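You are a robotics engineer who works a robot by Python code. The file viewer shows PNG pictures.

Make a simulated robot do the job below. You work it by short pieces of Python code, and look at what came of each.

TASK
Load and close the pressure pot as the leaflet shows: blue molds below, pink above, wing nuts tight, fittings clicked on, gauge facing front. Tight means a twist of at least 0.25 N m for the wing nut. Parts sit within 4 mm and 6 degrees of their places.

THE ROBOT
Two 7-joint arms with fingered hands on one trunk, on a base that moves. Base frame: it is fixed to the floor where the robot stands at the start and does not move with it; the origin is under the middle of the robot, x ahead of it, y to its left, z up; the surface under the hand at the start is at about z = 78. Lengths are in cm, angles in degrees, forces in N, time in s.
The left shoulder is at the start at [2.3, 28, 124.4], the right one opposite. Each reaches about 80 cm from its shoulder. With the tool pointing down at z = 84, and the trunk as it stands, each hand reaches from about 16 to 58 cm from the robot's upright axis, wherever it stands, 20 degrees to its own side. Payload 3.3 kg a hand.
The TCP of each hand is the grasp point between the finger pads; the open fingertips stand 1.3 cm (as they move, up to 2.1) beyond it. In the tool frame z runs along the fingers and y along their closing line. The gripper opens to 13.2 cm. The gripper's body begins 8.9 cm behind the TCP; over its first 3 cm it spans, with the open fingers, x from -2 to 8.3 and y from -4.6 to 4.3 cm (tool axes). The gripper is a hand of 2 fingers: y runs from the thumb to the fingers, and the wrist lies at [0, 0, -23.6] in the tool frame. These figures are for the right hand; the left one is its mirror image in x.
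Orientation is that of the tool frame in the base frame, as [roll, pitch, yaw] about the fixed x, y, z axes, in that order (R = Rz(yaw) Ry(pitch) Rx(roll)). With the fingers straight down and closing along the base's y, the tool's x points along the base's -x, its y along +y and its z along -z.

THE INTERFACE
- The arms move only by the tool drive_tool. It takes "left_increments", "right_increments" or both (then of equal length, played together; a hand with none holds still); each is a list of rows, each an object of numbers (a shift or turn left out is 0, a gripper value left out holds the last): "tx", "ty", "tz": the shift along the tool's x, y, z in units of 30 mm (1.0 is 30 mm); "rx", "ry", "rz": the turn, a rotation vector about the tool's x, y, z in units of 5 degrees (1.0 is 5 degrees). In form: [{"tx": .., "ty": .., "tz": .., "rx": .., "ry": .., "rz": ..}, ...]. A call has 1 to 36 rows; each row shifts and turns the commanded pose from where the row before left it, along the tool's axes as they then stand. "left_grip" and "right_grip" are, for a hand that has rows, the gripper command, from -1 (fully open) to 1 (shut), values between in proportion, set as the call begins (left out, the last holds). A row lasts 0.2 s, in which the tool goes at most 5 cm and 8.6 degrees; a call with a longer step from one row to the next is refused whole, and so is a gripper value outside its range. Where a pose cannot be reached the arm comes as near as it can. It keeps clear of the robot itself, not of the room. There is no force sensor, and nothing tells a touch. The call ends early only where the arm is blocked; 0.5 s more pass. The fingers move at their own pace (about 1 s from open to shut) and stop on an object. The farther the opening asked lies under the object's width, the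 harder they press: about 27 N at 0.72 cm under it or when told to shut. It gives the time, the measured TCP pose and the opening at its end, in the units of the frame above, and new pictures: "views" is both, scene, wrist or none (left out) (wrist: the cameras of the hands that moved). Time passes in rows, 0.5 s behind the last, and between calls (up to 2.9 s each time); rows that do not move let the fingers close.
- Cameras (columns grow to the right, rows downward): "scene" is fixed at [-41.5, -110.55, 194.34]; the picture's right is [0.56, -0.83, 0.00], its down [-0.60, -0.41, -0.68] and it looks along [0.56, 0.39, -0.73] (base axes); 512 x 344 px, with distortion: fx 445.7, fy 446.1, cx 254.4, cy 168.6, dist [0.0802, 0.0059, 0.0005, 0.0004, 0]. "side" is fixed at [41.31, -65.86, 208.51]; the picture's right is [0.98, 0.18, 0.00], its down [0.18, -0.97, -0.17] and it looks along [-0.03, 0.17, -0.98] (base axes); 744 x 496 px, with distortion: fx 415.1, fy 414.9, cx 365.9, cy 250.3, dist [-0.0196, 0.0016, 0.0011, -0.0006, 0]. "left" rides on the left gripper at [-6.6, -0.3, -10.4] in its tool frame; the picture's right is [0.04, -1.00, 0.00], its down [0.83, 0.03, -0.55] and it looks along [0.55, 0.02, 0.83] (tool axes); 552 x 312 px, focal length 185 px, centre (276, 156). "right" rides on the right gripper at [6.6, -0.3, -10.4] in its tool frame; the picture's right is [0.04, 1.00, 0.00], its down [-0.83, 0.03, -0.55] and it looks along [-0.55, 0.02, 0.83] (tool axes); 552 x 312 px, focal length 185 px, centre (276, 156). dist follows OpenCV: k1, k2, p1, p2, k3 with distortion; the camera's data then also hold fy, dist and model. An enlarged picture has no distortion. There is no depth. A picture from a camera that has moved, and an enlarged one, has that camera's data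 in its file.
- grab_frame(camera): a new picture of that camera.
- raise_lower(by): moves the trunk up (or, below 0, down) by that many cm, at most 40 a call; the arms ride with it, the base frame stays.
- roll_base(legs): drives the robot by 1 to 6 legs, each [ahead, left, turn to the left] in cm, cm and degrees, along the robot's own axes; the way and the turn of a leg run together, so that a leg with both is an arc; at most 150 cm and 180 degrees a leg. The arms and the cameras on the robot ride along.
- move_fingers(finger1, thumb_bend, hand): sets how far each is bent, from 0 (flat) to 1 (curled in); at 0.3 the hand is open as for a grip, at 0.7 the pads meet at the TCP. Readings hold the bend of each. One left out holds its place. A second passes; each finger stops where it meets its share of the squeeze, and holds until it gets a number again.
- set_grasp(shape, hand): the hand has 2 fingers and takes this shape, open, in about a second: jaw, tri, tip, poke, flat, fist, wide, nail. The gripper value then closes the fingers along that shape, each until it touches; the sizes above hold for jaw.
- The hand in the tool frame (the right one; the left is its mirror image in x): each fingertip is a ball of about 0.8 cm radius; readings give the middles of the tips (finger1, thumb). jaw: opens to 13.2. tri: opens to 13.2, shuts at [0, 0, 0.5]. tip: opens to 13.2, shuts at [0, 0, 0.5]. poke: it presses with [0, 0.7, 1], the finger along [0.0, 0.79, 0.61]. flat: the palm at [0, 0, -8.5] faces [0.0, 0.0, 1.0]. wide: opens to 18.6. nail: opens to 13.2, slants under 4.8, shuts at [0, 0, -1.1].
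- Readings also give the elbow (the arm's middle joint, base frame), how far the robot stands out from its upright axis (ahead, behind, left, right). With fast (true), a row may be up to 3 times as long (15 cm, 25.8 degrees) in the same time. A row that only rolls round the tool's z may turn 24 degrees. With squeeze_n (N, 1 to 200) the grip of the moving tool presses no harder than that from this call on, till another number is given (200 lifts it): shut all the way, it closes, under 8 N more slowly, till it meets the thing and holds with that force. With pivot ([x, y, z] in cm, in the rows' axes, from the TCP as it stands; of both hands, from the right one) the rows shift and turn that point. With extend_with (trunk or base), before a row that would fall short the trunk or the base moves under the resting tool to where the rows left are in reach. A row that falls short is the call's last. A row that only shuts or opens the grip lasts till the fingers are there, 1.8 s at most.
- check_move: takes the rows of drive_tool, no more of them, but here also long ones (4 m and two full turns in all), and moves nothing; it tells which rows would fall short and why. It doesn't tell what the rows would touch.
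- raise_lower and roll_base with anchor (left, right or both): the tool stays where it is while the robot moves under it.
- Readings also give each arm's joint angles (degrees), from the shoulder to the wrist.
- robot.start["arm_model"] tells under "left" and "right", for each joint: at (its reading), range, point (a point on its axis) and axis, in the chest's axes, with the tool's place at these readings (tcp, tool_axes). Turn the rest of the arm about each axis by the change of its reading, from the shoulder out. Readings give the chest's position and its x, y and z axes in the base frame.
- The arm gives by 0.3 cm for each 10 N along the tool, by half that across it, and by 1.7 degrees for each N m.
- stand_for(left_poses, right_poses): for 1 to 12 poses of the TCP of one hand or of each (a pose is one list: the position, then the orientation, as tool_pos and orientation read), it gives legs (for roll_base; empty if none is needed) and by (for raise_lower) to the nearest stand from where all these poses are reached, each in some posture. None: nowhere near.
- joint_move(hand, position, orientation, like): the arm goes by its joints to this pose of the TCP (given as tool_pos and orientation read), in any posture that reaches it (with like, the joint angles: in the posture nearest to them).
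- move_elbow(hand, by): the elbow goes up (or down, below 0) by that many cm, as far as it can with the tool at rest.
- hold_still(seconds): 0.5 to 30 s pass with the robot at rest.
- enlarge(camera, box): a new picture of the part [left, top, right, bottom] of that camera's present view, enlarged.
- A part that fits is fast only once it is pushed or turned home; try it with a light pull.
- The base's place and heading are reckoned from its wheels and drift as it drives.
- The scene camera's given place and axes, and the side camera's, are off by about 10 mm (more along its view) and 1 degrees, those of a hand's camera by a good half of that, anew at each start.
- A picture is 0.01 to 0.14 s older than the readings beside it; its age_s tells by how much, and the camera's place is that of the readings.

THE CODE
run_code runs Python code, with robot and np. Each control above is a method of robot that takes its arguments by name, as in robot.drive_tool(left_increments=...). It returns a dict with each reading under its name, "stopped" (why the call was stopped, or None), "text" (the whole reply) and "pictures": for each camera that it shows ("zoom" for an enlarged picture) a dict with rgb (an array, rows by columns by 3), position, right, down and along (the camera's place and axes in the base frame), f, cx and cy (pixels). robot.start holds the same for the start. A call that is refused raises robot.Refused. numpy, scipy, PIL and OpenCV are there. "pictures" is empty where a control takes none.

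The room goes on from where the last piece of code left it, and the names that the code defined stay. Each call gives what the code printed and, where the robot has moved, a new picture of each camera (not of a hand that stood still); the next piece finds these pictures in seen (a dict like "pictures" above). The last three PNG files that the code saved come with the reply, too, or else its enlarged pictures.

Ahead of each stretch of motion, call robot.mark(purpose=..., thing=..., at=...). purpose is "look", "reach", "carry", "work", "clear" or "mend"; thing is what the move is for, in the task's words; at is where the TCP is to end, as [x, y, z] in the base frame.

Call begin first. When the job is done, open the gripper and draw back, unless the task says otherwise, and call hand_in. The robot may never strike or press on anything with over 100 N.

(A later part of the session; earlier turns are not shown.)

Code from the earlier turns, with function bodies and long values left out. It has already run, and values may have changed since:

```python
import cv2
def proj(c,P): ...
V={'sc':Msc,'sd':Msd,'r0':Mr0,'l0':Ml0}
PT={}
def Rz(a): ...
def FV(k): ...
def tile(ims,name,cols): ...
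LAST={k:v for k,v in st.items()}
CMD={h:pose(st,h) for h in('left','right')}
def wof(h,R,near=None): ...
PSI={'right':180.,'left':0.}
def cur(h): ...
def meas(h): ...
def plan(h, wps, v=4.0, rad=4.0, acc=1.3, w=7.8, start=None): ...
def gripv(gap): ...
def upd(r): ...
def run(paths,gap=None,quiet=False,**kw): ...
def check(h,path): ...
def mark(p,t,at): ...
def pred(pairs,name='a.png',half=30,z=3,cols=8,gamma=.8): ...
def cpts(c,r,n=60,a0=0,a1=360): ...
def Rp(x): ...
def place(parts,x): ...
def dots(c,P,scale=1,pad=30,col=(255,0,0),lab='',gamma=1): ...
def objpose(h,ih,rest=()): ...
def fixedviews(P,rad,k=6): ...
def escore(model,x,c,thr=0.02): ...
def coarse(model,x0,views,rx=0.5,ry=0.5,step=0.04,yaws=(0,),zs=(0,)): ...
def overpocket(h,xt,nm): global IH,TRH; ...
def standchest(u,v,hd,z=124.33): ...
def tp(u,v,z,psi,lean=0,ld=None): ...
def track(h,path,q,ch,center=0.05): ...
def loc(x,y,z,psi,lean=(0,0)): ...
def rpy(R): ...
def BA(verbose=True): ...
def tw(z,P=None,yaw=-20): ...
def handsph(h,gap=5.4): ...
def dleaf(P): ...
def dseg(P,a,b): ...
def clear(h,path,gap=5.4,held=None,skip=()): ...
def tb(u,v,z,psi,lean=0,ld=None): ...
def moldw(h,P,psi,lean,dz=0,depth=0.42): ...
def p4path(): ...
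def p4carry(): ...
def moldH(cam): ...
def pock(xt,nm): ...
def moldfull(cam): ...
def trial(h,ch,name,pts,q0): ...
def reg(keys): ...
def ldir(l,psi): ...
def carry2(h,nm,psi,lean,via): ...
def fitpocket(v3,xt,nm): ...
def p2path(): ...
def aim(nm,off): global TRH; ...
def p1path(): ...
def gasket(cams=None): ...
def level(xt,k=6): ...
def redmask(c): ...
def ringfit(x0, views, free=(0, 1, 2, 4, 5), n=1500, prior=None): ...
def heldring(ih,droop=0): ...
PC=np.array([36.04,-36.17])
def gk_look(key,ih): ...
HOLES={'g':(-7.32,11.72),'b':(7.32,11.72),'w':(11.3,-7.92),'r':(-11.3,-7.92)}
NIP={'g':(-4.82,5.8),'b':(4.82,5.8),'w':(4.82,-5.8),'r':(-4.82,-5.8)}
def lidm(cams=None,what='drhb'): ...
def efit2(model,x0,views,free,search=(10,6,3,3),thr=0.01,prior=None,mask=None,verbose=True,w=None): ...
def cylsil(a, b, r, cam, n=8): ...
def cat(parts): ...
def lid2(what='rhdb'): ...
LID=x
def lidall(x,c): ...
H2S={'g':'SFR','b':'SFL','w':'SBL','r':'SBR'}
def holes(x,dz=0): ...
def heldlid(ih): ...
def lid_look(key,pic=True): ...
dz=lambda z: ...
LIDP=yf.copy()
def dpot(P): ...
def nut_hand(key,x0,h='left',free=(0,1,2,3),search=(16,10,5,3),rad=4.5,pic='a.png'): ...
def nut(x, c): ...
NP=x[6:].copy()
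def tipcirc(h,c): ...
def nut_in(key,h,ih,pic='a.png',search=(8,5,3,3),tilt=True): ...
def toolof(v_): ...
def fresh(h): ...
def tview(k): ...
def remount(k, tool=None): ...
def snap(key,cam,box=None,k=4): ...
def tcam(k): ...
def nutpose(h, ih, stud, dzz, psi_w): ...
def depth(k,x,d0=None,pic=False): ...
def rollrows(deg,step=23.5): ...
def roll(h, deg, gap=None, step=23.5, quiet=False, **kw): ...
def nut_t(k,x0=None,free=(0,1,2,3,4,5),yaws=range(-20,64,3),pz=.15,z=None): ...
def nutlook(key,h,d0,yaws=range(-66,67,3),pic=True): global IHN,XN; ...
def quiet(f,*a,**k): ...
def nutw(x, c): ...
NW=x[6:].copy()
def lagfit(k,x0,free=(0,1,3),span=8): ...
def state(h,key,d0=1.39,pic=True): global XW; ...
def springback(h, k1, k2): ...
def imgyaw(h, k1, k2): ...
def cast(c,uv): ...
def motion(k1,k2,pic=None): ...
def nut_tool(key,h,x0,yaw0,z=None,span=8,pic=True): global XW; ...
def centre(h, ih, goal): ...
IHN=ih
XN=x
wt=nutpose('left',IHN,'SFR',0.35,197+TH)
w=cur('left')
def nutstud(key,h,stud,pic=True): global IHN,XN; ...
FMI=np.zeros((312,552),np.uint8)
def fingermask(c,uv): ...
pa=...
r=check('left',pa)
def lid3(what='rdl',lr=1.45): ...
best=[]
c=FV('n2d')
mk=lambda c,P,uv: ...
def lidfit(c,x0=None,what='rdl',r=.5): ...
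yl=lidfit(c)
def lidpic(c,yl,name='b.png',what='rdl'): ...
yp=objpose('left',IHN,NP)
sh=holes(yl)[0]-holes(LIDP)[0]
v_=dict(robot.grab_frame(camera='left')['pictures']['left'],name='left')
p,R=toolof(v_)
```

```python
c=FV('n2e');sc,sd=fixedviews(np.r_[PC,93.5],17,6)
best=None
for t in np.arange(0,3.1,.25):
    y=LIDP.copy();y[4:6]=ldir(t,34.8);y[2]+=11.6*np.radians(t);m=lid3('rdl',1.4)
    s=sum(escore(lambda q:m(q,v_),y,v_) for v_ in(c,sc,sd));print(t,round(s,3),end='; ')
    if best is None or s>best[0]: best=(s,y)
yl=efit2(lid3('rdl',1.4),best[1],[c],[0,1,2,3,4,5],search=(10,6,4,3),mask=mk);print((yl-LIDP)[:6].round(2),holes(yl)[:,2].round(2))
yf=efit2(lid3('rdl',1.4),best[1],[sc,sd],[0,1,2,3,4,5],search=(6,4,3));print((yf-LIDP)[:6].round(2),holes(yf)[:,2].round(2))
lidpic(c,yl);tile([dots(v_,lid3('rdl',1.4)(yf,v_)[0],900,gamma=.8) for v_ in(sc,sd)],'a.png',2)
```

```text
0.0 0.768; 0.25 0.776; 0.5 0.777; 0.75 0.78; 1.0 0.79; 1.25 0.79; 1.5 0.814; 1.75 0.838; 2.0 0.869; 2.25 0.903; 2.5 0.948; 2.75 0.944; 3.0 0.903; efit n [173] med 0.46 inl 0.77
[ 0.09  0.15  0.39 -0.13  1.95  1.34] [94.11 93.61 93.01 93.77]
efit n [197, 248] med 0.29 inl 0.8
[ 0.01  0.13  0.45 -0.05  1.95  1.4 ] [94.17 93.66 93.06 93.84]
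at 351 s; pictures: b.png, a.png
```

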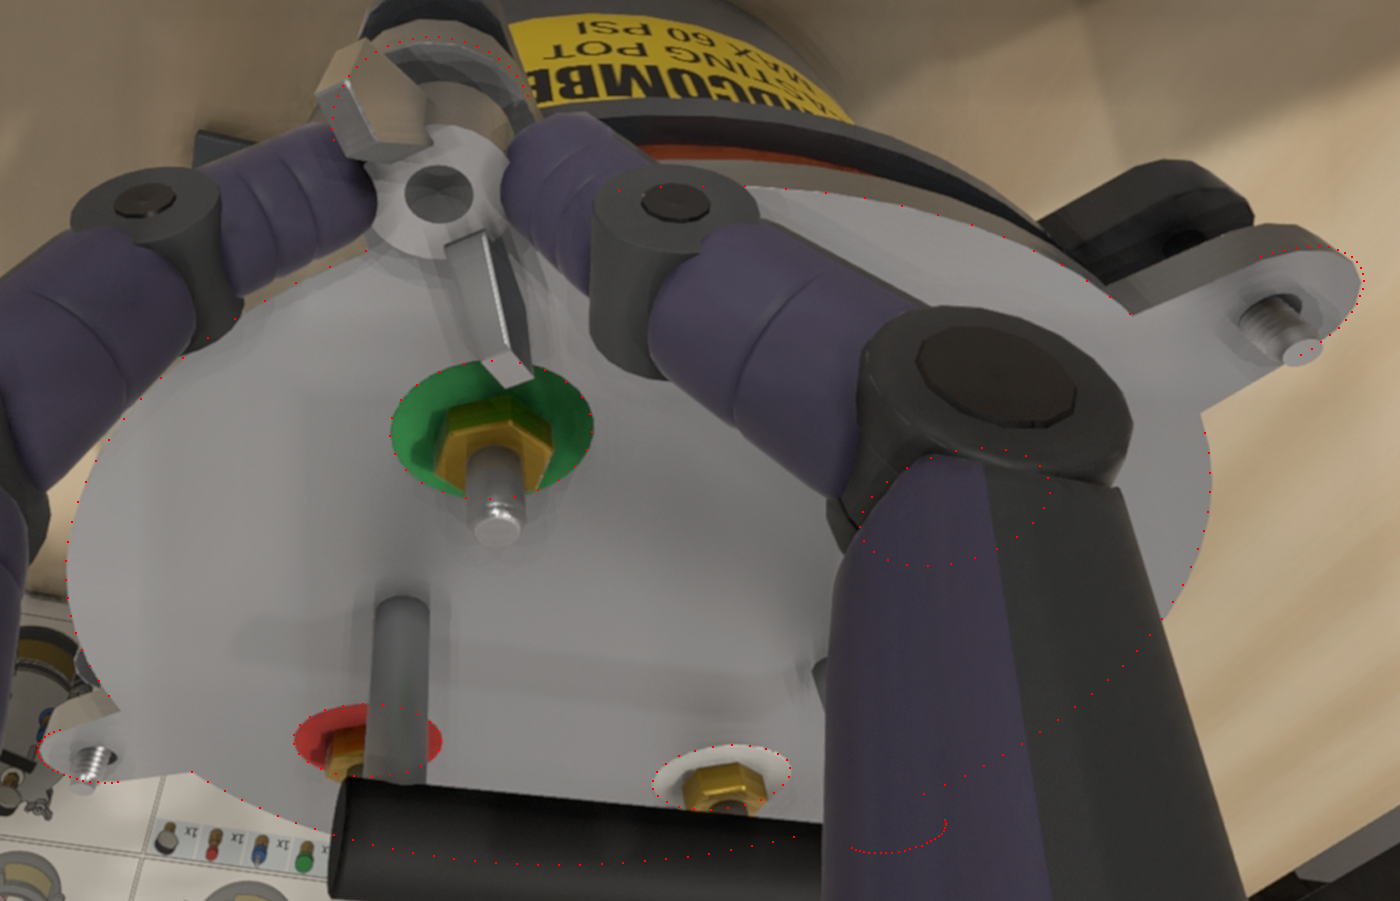

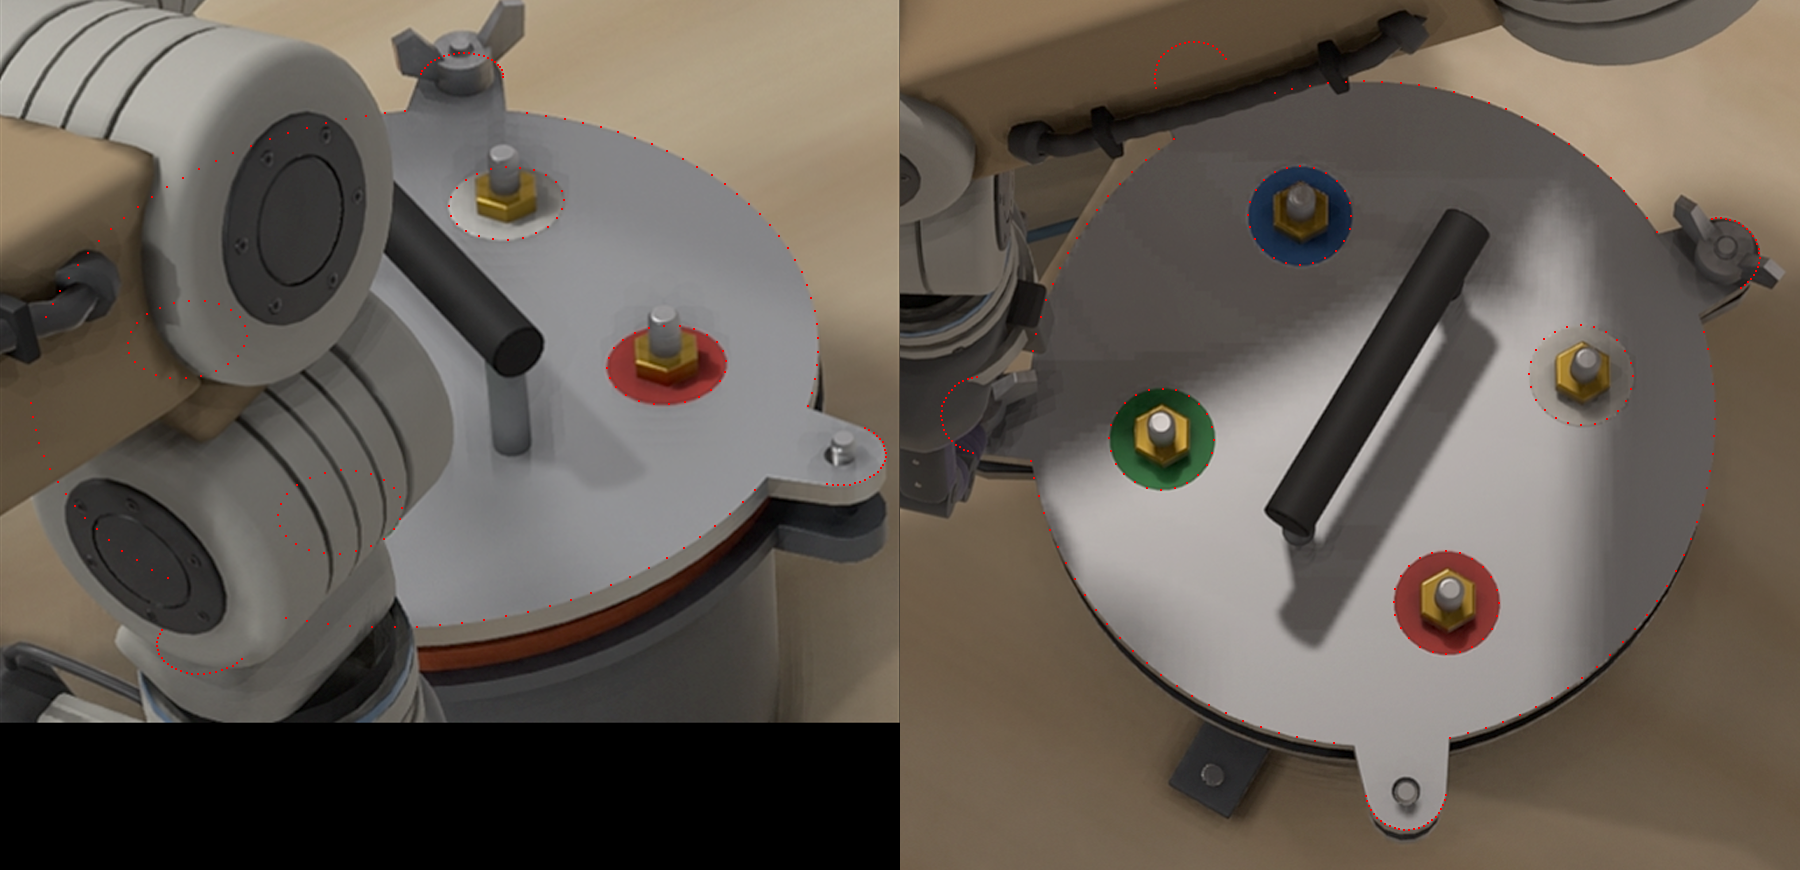

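```python
LIDN=yf.copy();LIDH=yl.copy()
def nutstud(key,h,stud,pic=True,refix=False):
    global XN,IHN,LIDN,LIDH
    snap(key,h,None,4);XN,IHN,im=quiet(nut_tool,key+'z',h,XN,XN[3],pic=False);yp=objpose(h,IHN,NP)
    c=FV(key);i=list(H2S.values()).index(stud);m=lid3('rdl',1.4)
    if refix:
        sc,sd=fixedviews(np.r_[PC,93.5],17,6);LIDN=efit2(m,LIDN,[sc,sd],[0,1,2,3,4,5],search=(12,8,5,3),verbose=False)
    def mm(q):
        P,T=m(q,c);k=~fingermask(c,proj(c,P));return P[k],T[k]
    y=coarse(mm,LIDN,[c],rx=.32,ry=.32,step=.08,zs=(-.15,0,.15))
    LIDH=efit2(m,y,[c],[0,1,2,3,4,5],search=(8,5,3,3),prior={3:.15,4:.15,5:.15},mask=mk);sh=holes(LIDH)[i]-holes(LIDN)[i]
    d=yp[:3]-PT[stud]-sh;print('in hand',XN[:4].round(2),'stud shift',sh.round(2),'nut-stud',d.round(2),'lid tilt',LIDN[4:6].round(2),'lugs',holes(LIDN)[:,2].round(2))
    if pic:
        sc,sd=fixedviews(PT[stud]+[0,0,.3],4,6);y=yp.copy();y[:3]=PT[stud]+d
        tile([im]+[dots(v_,np.vstack([nut(y,v_)[0],cpts(PT[stud],.3,8)[0]]),600,pad=40,gamma=.7) for v_ in(sc,sd)],'a.png',3)
    return d
w=cur('left');run({'left':np.array([w+[.05,-.02,-.12,0,0,0],w+[.1,-.04,-.25,0,0,0]])})
d=nutstud('n2f','left','SFR')
```

```text
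left t 351.5 meas [ 21.71 -38.47  95.95 176.6    0.59  -0.24] err [ 0.06  0.25 -0.13  0.14  0.59 -0.24] gap 1.51 q [101.1, -14.0, -106.1, 93.1, -70.2, 9.4, 168.6] elb [39.7, -30.31, 132.81]
efit n [171] med 0.5 inl 0.82
in hand [-0.04 -0.07 -1.34 23.99] stud shift [ 0.14  0.04 -0.04] nut-stud [-0.03  0.17  0.05] lid tilt [1.95 1.4 ] lugs [94.17 93.66 93.06 93.84]
at 352 s; pictures: scene, side, a.png
```

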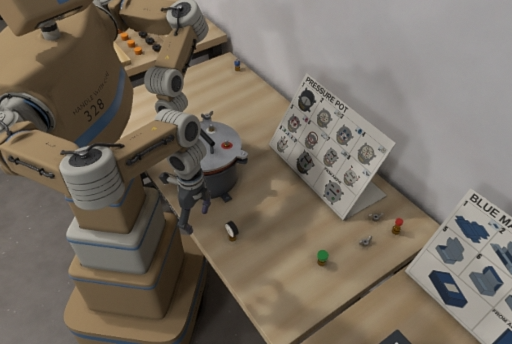

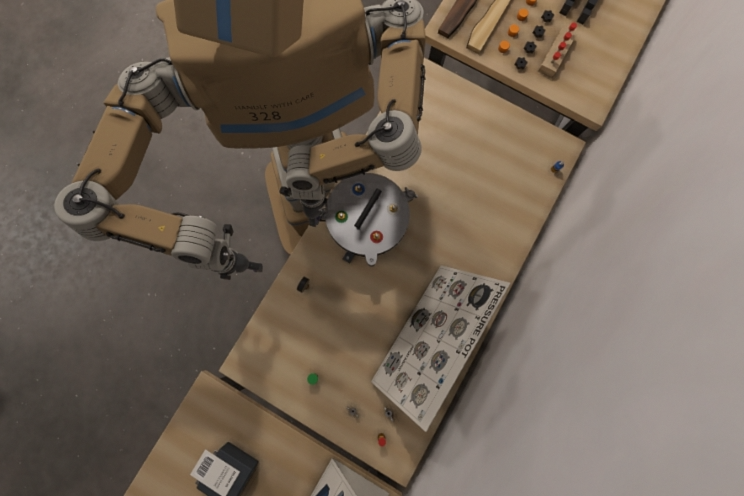

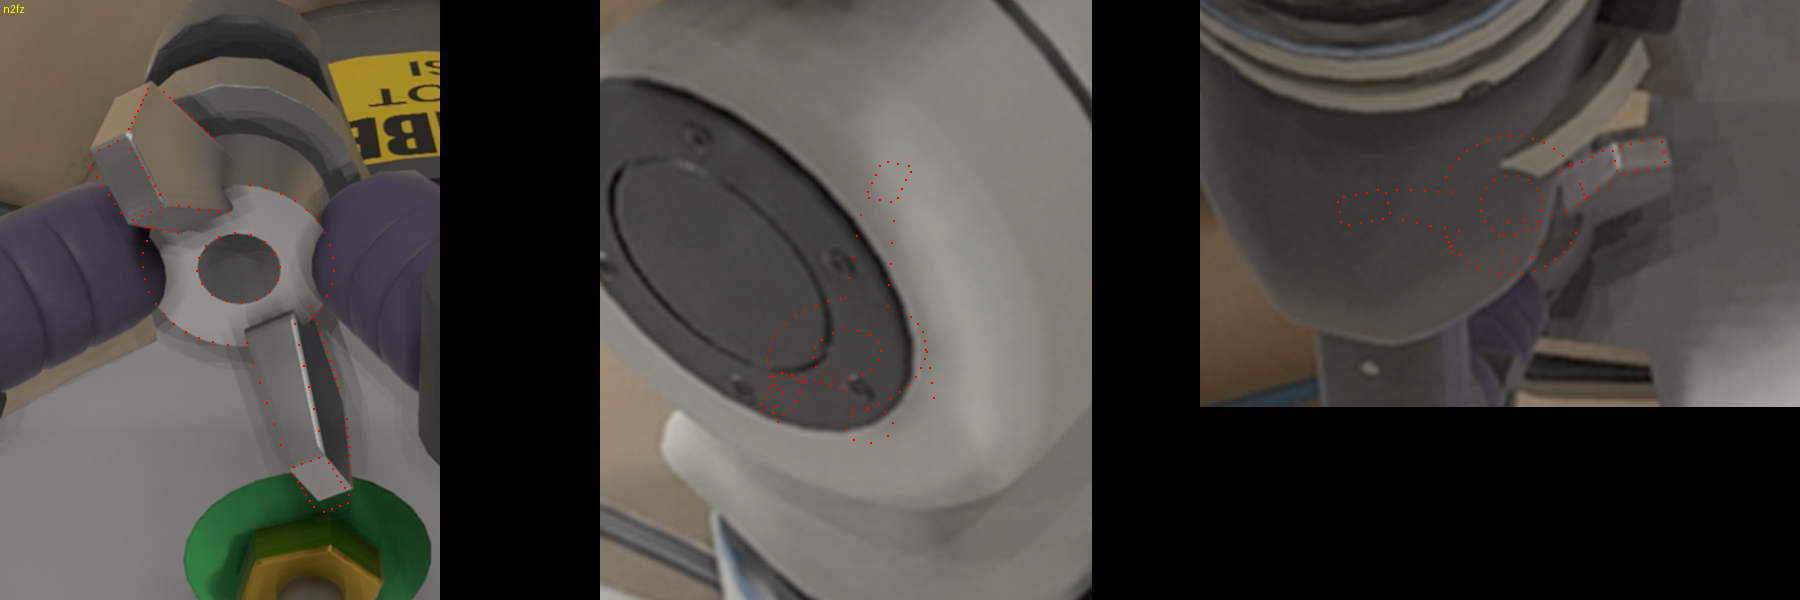

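```python
mark('work','wing nut',cur('left')+dz(-1.3))
w=cur('left')+[.03,-.15,0,0,0,0];run({'left':np.array([w,w+dz(-.1),w+dz(-.25),w+dz(-.42)])})
d=nutstud('n2g','left','SFR',refix=True)
```

```text
left t 352.7 meas [ 21.88 -38.72  95.49 176.6    0.59  -0.24] err [ 0.2   0.15 -0.17  0.14  0.59 -0.24] gap 1.53 q [100.5, -14.1, -106.7, 92.5, -69.9, 9.0, 168.0] elb [40.1, -30.49, 132.81]
efit n [160] med 0.46 inl 0.79
in hand [ 0.03 -0.09 -1.43 23.24] stud shift [ 0.31 -0.1   0.02] nut-stud [ 0.04  0.05 -0.56] lid tilt [1.78 1.39] lugs [94.09 93.6  93.06 93.82]
at 361 s; pictures: scene, left, side, a.png
```

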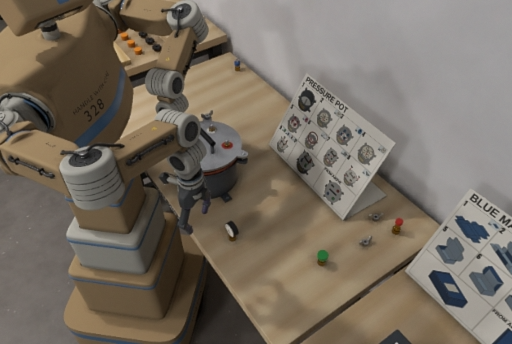

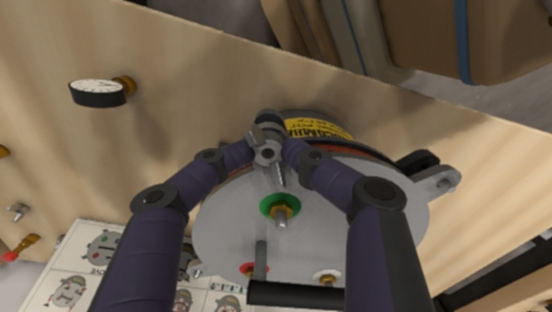

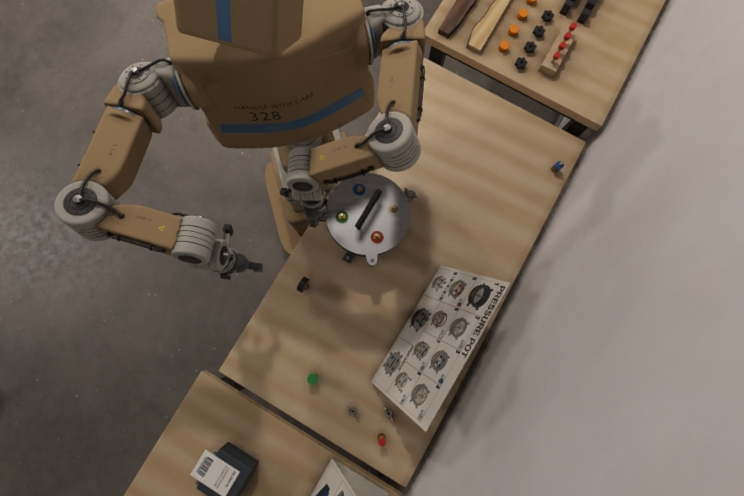

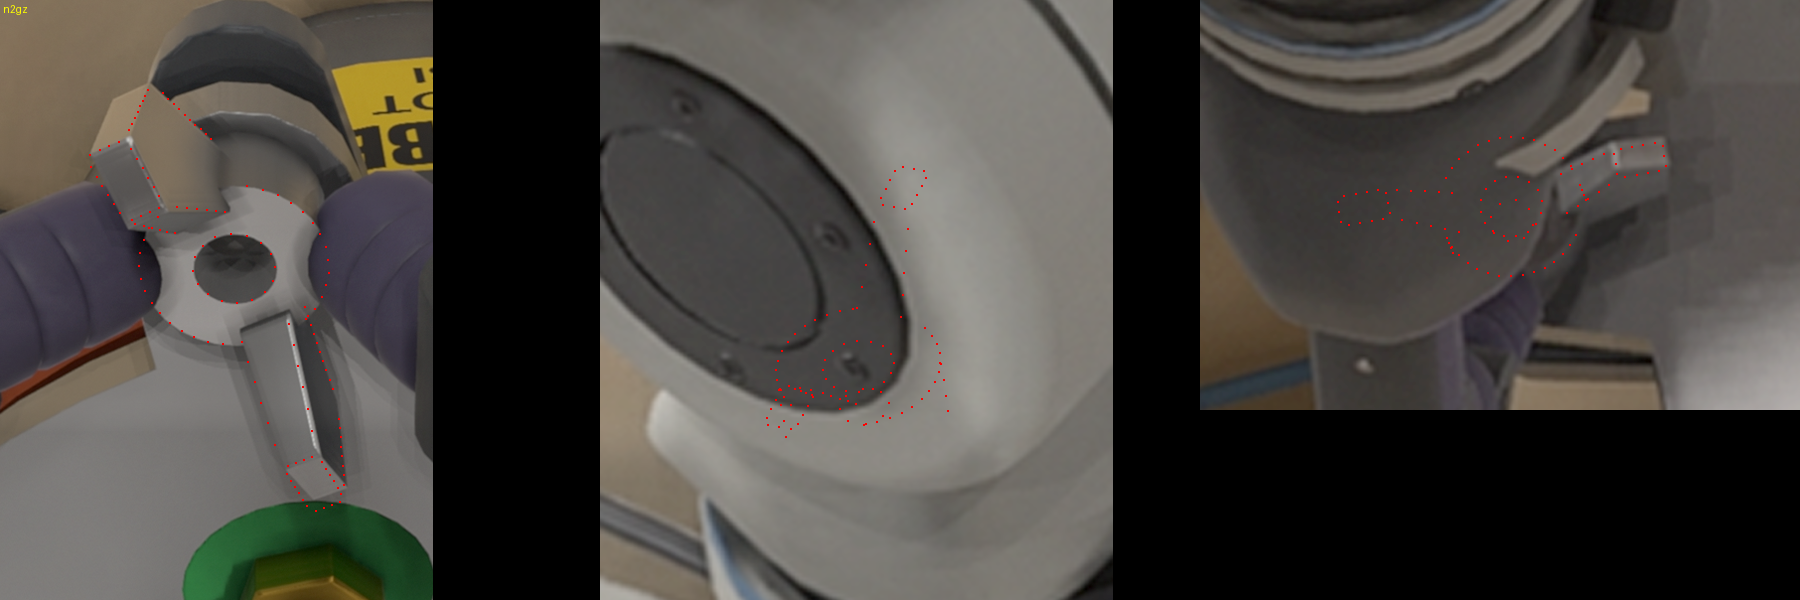

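```python
w=cur('left');run({'left':np.array([w+dz(-.12),w+dz(-.27),w+dz(-.42),w+dz(-.55)])},squeeze_n=9);print(LAST['left_fingertips'])
d=nutstud('n2h','left','SFR',refix=True,pic=False);dd,im2=depth('n2hz',np.r_[XN[:6],NP],None);c,F=tcam('n2hz');tile([dots(c,nutw(XN,c)[0],600,pad=90,gamma=.8),im2],'a.png',2)
```

```text
left t 362.2 meas [ 21.57 -38.75  95.04 176.6    0.59  -0.14] err [-0.11  0.12 -0.07  0.14  0.59 -0.14] gap 1.46 q [99.8, -14.3, -107.2, 92.3, -69.5, 8.3, 167.9] elb [39.96, -30.38, 132.11]
[[-0.05, 1.61, 0.51], [0.1, -1.34, 0.43]]
efit n [164] med 0.52 inl 0.74
in hand [-0.06 -0.14 -1.28 23.03] stud shift [-0.01 -0.11  0.01] nut-stud [-0.05 -0.02 -0.85] lid tilt [1.06 0.73] lugs [93.7  93.43 93.1  93.51]
n2hz stud tip above nut bottom 0.933 r 0.29 side 0.0 hole 0.43
at 362 s; pictures: scene, left, side, a.png
```

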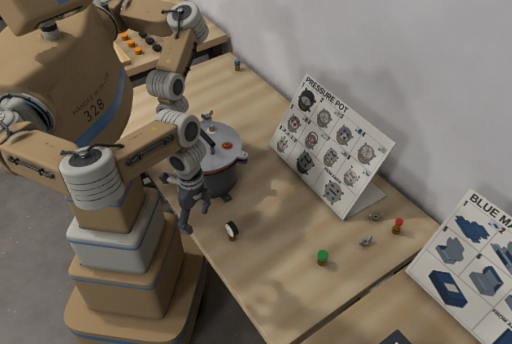

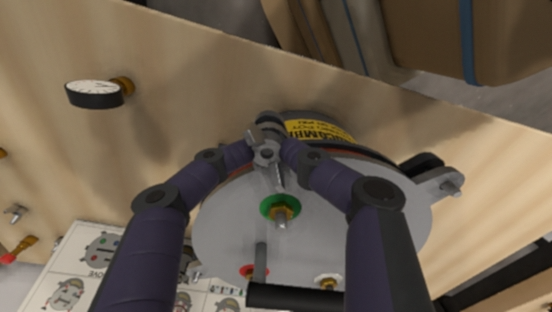

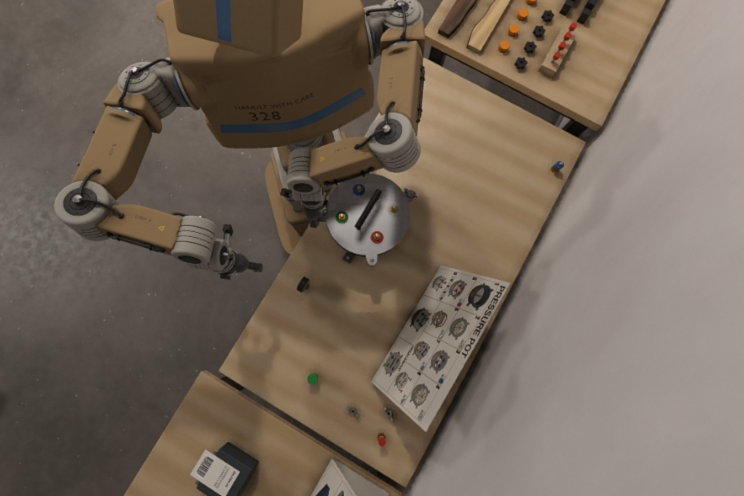

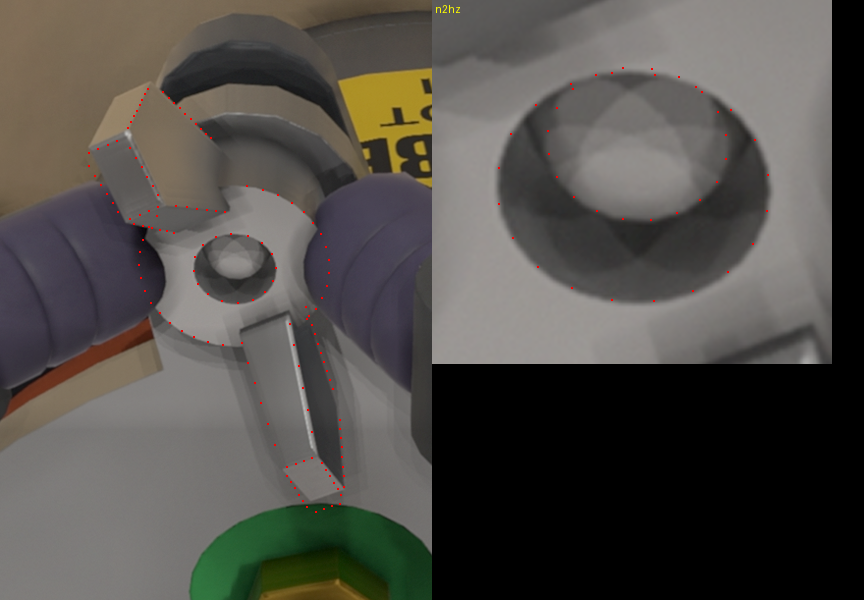

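```python
XW=XN.copy()
def state(h,key,d0,lag=None,pic=True,span=8):
    global XW
    if lag is not None: XW[3]=lag
    snap(key,h,[225,105,315,215] if h=='left' else [237,105,327,215],6);XW[2]=94.59-d0-LAST[h+'_tool_pos'][2]
    c,F=tcam(key);x=np.r_[0,0,XW[2:6],NW];hub=lambda q:place([cpts([0,0,1.2],1,14,25,155),cpts([0,0,1.2],1,14,205,335),cpts([0,0,1.2],.43,32)],q)
    x=coarse(hub,x,[c],rx=.4,ry=.32,step=.04);XW,im=lagfit(key,x,span=span)
    dd,im2=quiet(depth,key,np.r_[XW[:6],NP],d0);m=meas(h);e=m[3]-cur(h)[3]
    if pic: tile([im,im2],'a.png',2)
    print('%s hand %.1f give %.2f lag %.1f nut %.1f depth %.3f xy'%(key,m[3],e,XW[3],m[3]+XW[3],dd),XW[:2].round(2),'gap',LAST[h+'_finger_gap'],'z',round(m[2],2),'q7',LAST[h+'_joint angles'][6]);return dd,XW[3],e
def lidnow():
    global LIDN
    sc,sd=fixedviews(np.r_[PC,93.5],17,6);LIDN=efit2(lid3('rdl',1.4),LIDN,[sc,sd],[0,1,2,3,4,5],search=(12,8,5,3),verbose=False);print('lid',LIDN[:4].round(2),'tilt',LIDN[4:6].round(2),'lugs FR FL BL BR',holes(LIDN)[:,2].round(2));return sc,sd
print(LAST["left joints allow a turn about the tool's z of"])
N2_0=meas('left')[3]+XN[3]
roll('left',332);dd,lag,e=state('left','n2i',1.04,40,span=20);lidnow();
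```

```text
[50.0, -10.0]
left t 365.9 meas [  21.58  -38.78   95.01 -155.1     0.27   -0.1 ] err [-0.1   0.09 -0.1   0.44  0.27 -0.1 ] gap 1.43 q [105.9, -16.2, -113.2, 94.0, -61.3, 12.7, -160.1] elb [39.09, -30.45, 134.58]
n2i hand -155.1 give 0.44 lag 32.8 nut -122.3 depth 1.016 xy [-0.03 -0.09] gap 1.43 z 95.01 q7 -160.1
lid [ 36.15 -36.11  93.35  69.91] tilt [0.8  0.66] lugs FR FL BL BR [93.57 93.34 93.1  93.45]
at 366 s; pictures: scene, left, side, a.png
```

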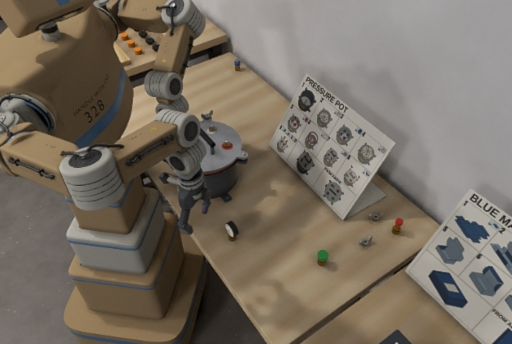

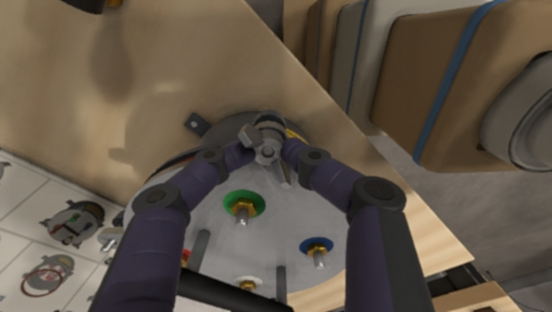

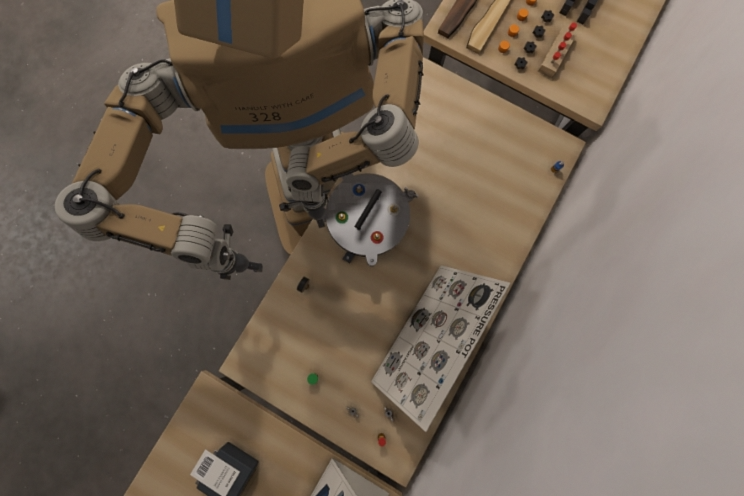

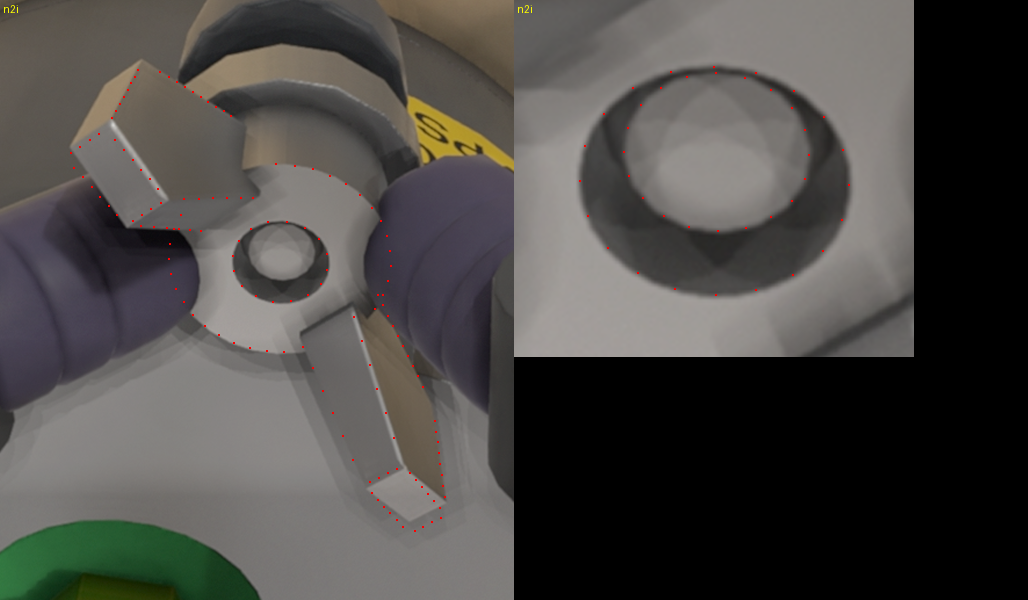

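```python
def unwind(h,back,down=0,gap=4.9,shift=(0,0)):
    # open, wind the wrist back; the last row also takes a small shift (base frame)
    rows=[{}]+rollrows(-(back-5));p,R=CMD[h];R1=R@Rz(-(back-5));dv=np.r_[shift,-down];t=R1.T@dv/3
    rows.append({'rz':-1.0,'tx':float(t[0]),'ty':float(t[1]),'tz':float(t[2])})
    r=robot.drive_tool(**{h+'_increments':rows,h+'_grip':gripv(gap)});upd(r);CMD[h]=(p+dv,R1@Rz(-5));PSI[h]+=back
    if r['stopped']: print('STOPPED',r['stopped'],r['text']);raise RuntimeError
def stroke(h,key,back,fwd,d1,down=0.1,sq=9,slip=12):
    lag=(XW[3]-back+90)%180-90;unwind(h,back,down)
    roll(h,fwd,gap=0,squeeze_n=sq,quiet=True);return state(h,key,d1,min(lag+slip,57),span=18)
stroke('left','n2j',262,268,1.10,down=0.0)
stroke('left','n2k',330,330,1.21,down=0.1);lidnow();
```

```text
n2j hand -161.2 give 0.34 lag -35.5 nut -196.7 depth 1.069 xy [ 0.21 -0.08] gap 1.35 z 95.1 q7 -165.8
n2k hand -161.4 give 0.14 lag 20.6 nut -140.8 depth 1.187 xy [ 0.01 -0.08] gap 1.8 z 94.88 q7 -165.8
lid [ 36.15 -36.1   93.26  69.89] tilt [0.43 0.46] lugs FR FL BL BR [93.38 93.23 93.11 93.34]
at 393 s; pictures: scene, left, side, a.png
```

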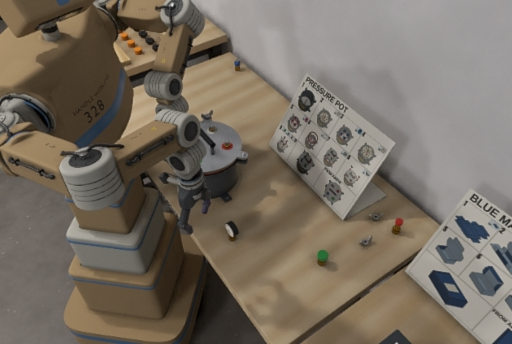

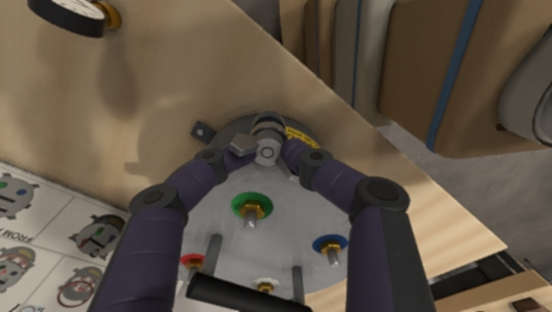

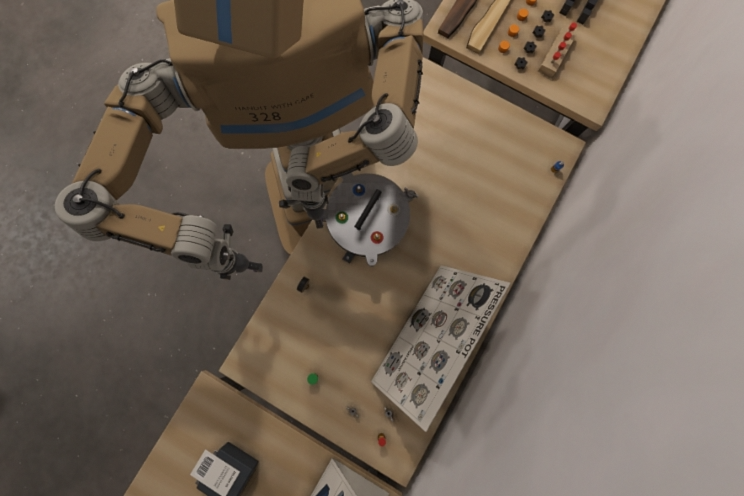

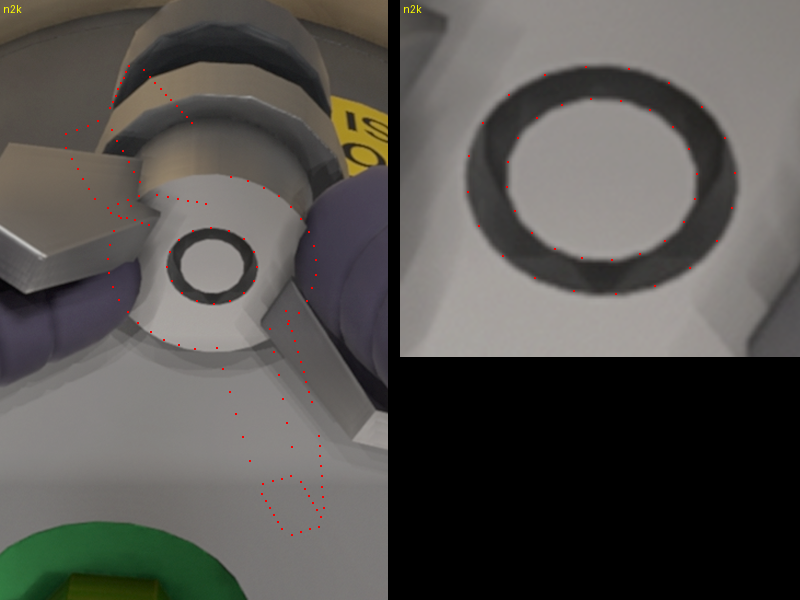

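```python
def state(h,key,d0,lag=None,pic=True,span=8,new=True):
    global XW
    if new: snap(key,h,[225,105,315,215] if h=='left' else [237,105,327,215],6)
    XW[2]=94.59-d0-V[key]['tool'][0][2];XW[3]=0 if lag is None else lag;span=68 if lag is None else span
    c,F=tcam(key);x=np.r_[0,0,XW[2:6],NW];hub=lambda q:place([cpts([0,0,1.2],1,14,25,155),cpts([0,0,1.2],1,14,205,335),cpts([0,0,1.2],.43,32)],q)
    x=coarse(hub,x,[c],rx=.4,ry=.32,step=.04);x=coarse(lambda q:nutw(q,c),x,[c],rx=.03,ry=.03,step=.03,yaws=np.arange(-span,span+.1,1.5));XW,im=lagfit(key,x,span=2)
    dd,im2=quiet(depth,key,np.r_[XW[:6],NP],d0);m=meas(h);e=m[3]-cur(h)[3]
    if pic: tile([im,im2],'a.png',2)
    print('%s hand %.1f give %.2f lag %.1f nut %.1f depth %.3f xy'%(key,m[3],e,XW[3],m[3]+XW[3],dd),XW[:2].round(2),'gap',LAST[h+'_finger_gap'],'z',round(m[2],2),'q7',LAST[h+'_joint angles'][6]);return dd,XW[3],e
state('left','n2j',1.08,new=False);state('left','n2k',1.19,new=False)
def stroke(h,key,back,fwd,d1,down=0.1,sq=9):
    unwind(h,back,down);roll(h,fwd,gap=0,squeeze_n=sq,quiet=True);return state(h,key,d1)
```

```text
n2j hand -161.4 give 0.14 lag 37.1 nut -124.3 depth 1.071 xy [ 0.2  -0.08] gap 1.8 z 94.88 q7 -165.8
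n2k hand -161.4 give 0.14 lag 57.8 nut -103.6 depth 1.185 xy [-0.01 -0.08] gap 1.8 z 94.88 q7 -165.8
at 393 s; pictures: a.png
```

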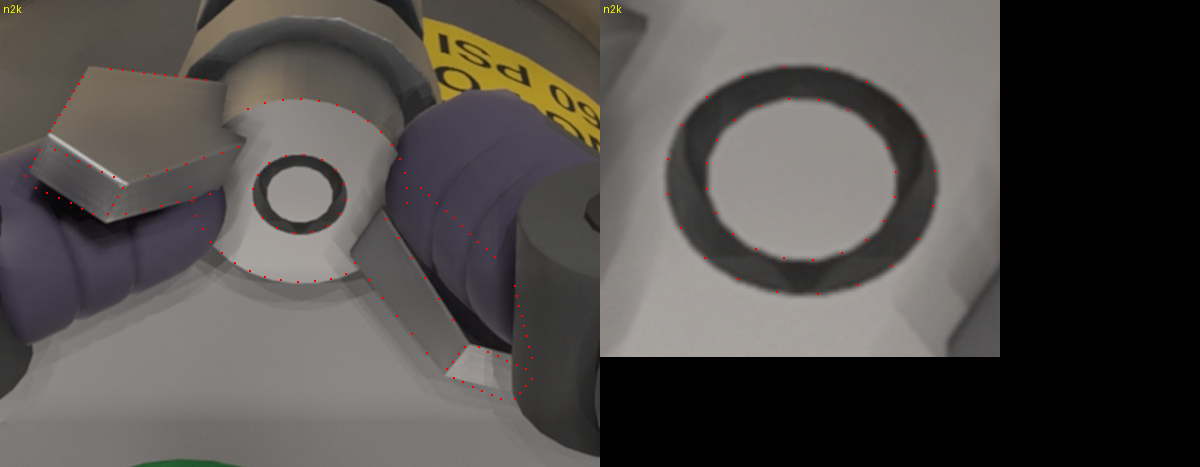

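```python
stroke('left','n2l',284,284,1.27,down=0.14,sq=12);lidnow();
```

```text
n2l hand -161.4 give 0.14 lag 58.1 nut -103.3 depth 1.256 xy [ 0.02 -0.09] gap 1.35 z 94.71 q7 -166.1
lid [ 36.15 -36.11  93.24  69.9 ] tilt [0.42 0.34] lugs FR FL BL BR [93.36 93.24 93.11 93.3 ]
at 405 s; pictures: scene, left, side, a.png
```

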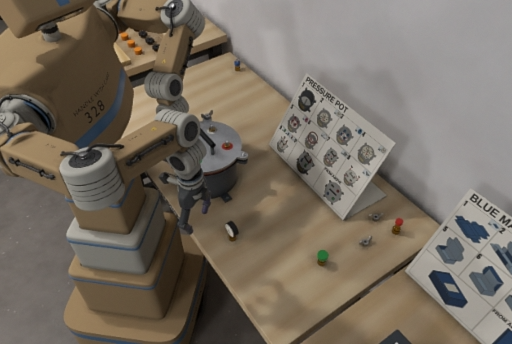

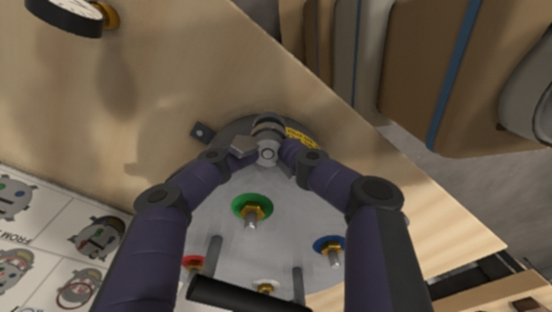

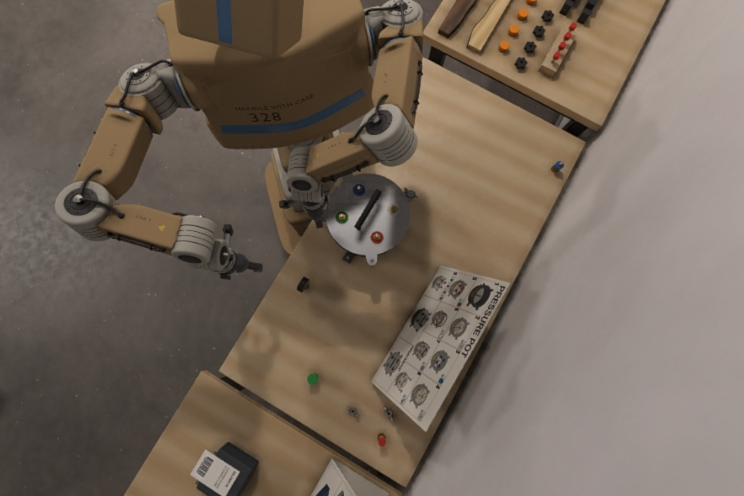

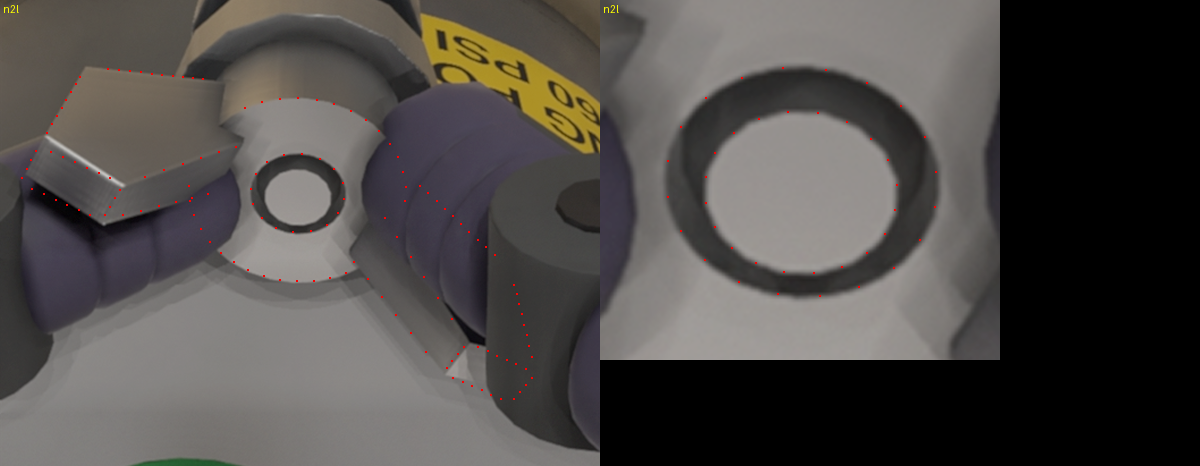

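```python
unwind('left',186,0.03);roll('left',96,gap=0,squeeze_n=14,quiet=True);dd,lag,e=state('left','n2m',1.29,57)
if e<0.9 and lag<61:
    roll('left',90,quiet=True);dd,lag,e=state('left','n2n',1.32,57)
lidnow();
```

```text
n2m hand -70.9 give 0.64 lag 57.3 nut -13.6 depth 1.291 xy [ 0.06 -0.01] gap 1.74 z 94.81 q7 -76.2
n2n hand -161.0 give 0.54 lag 57.8 nut -103.2 depth 1.320 xy [-0.04 -0.06] gap 1.72 z 94.62 q7 -165.3
lid [ 36.14 -36.11  93.22  69.88] tilt [0.31 0.26] lugs FR FL BL BR [93.31 93.22 93.12 93.26]
at 414 s; pictures: scene, left, side, a.png
```

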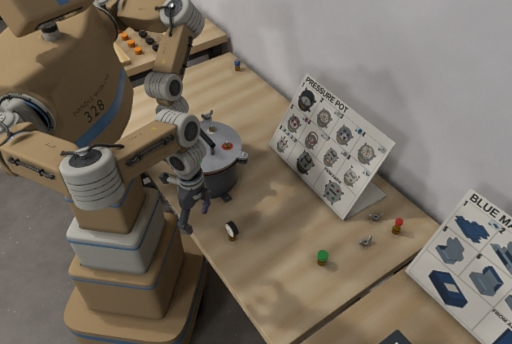

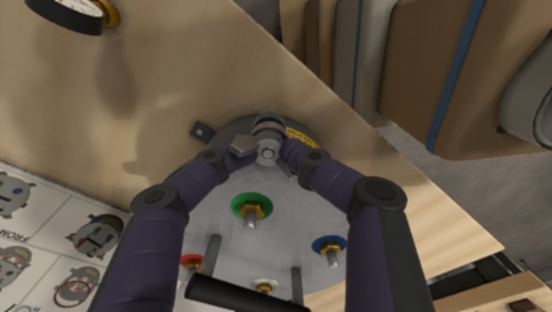

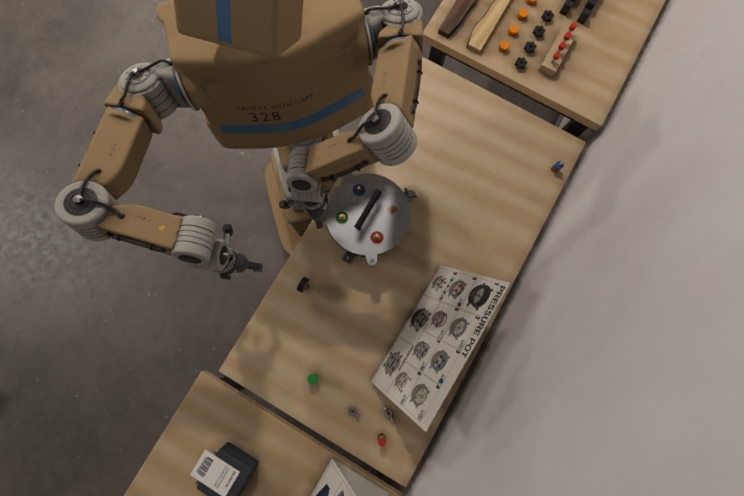

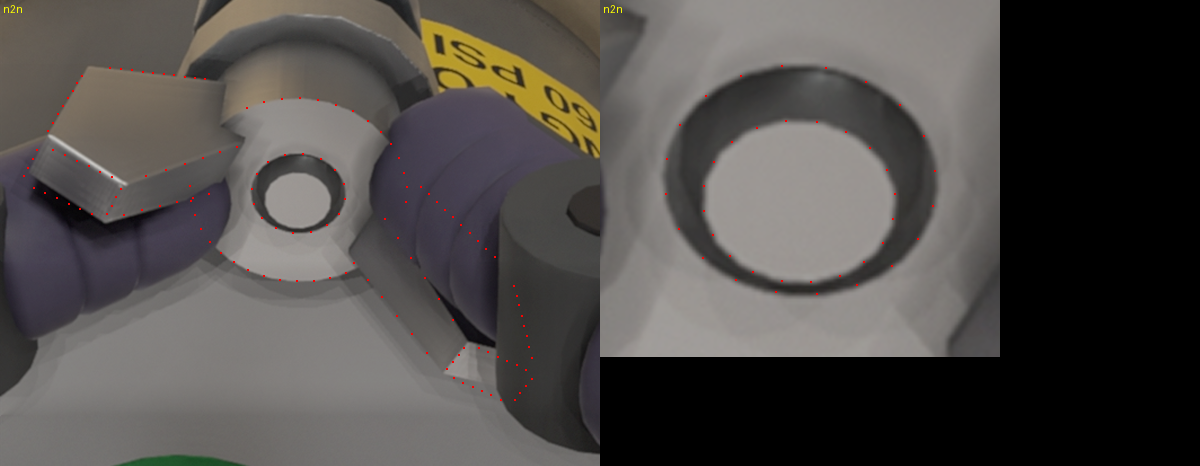

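```python
def tighten(h,key,steps,d0,first=None,sq=16,emax=1.15,lagmax=61):
    for i,a in enumerate(steps):
        if i==0 and first is not None: roll(h,a+first,gap=0,squeeze_n=sq,quiet=True)
        else: roll(h,a,quiet=True)
        d0+=a/360*.125;dd,lag,e=state(h,key+str(i),d0,57,span=12)
        if e>emax or lag>lagmax: return True
    return False
unwind('left',186,0.0);done=tighten('left','n2o',[60,60,60],1.32,first=6);lidnow();
```

```text
n2o0 hand -41.4 give 0.14 lag 65.2 nut 23.8 depth 1.344 xy [ 0.1  -0.11] gap 0.25 z 95.01 q7 -46.3
lid [ 36.13 -36.1   93.2   69.87] tilt [0.17 0.26] lugs FR FL BL BR [93.26 93.18 93.14 93.25]
at 420 s; pictures: scene, left, side, a.png
```

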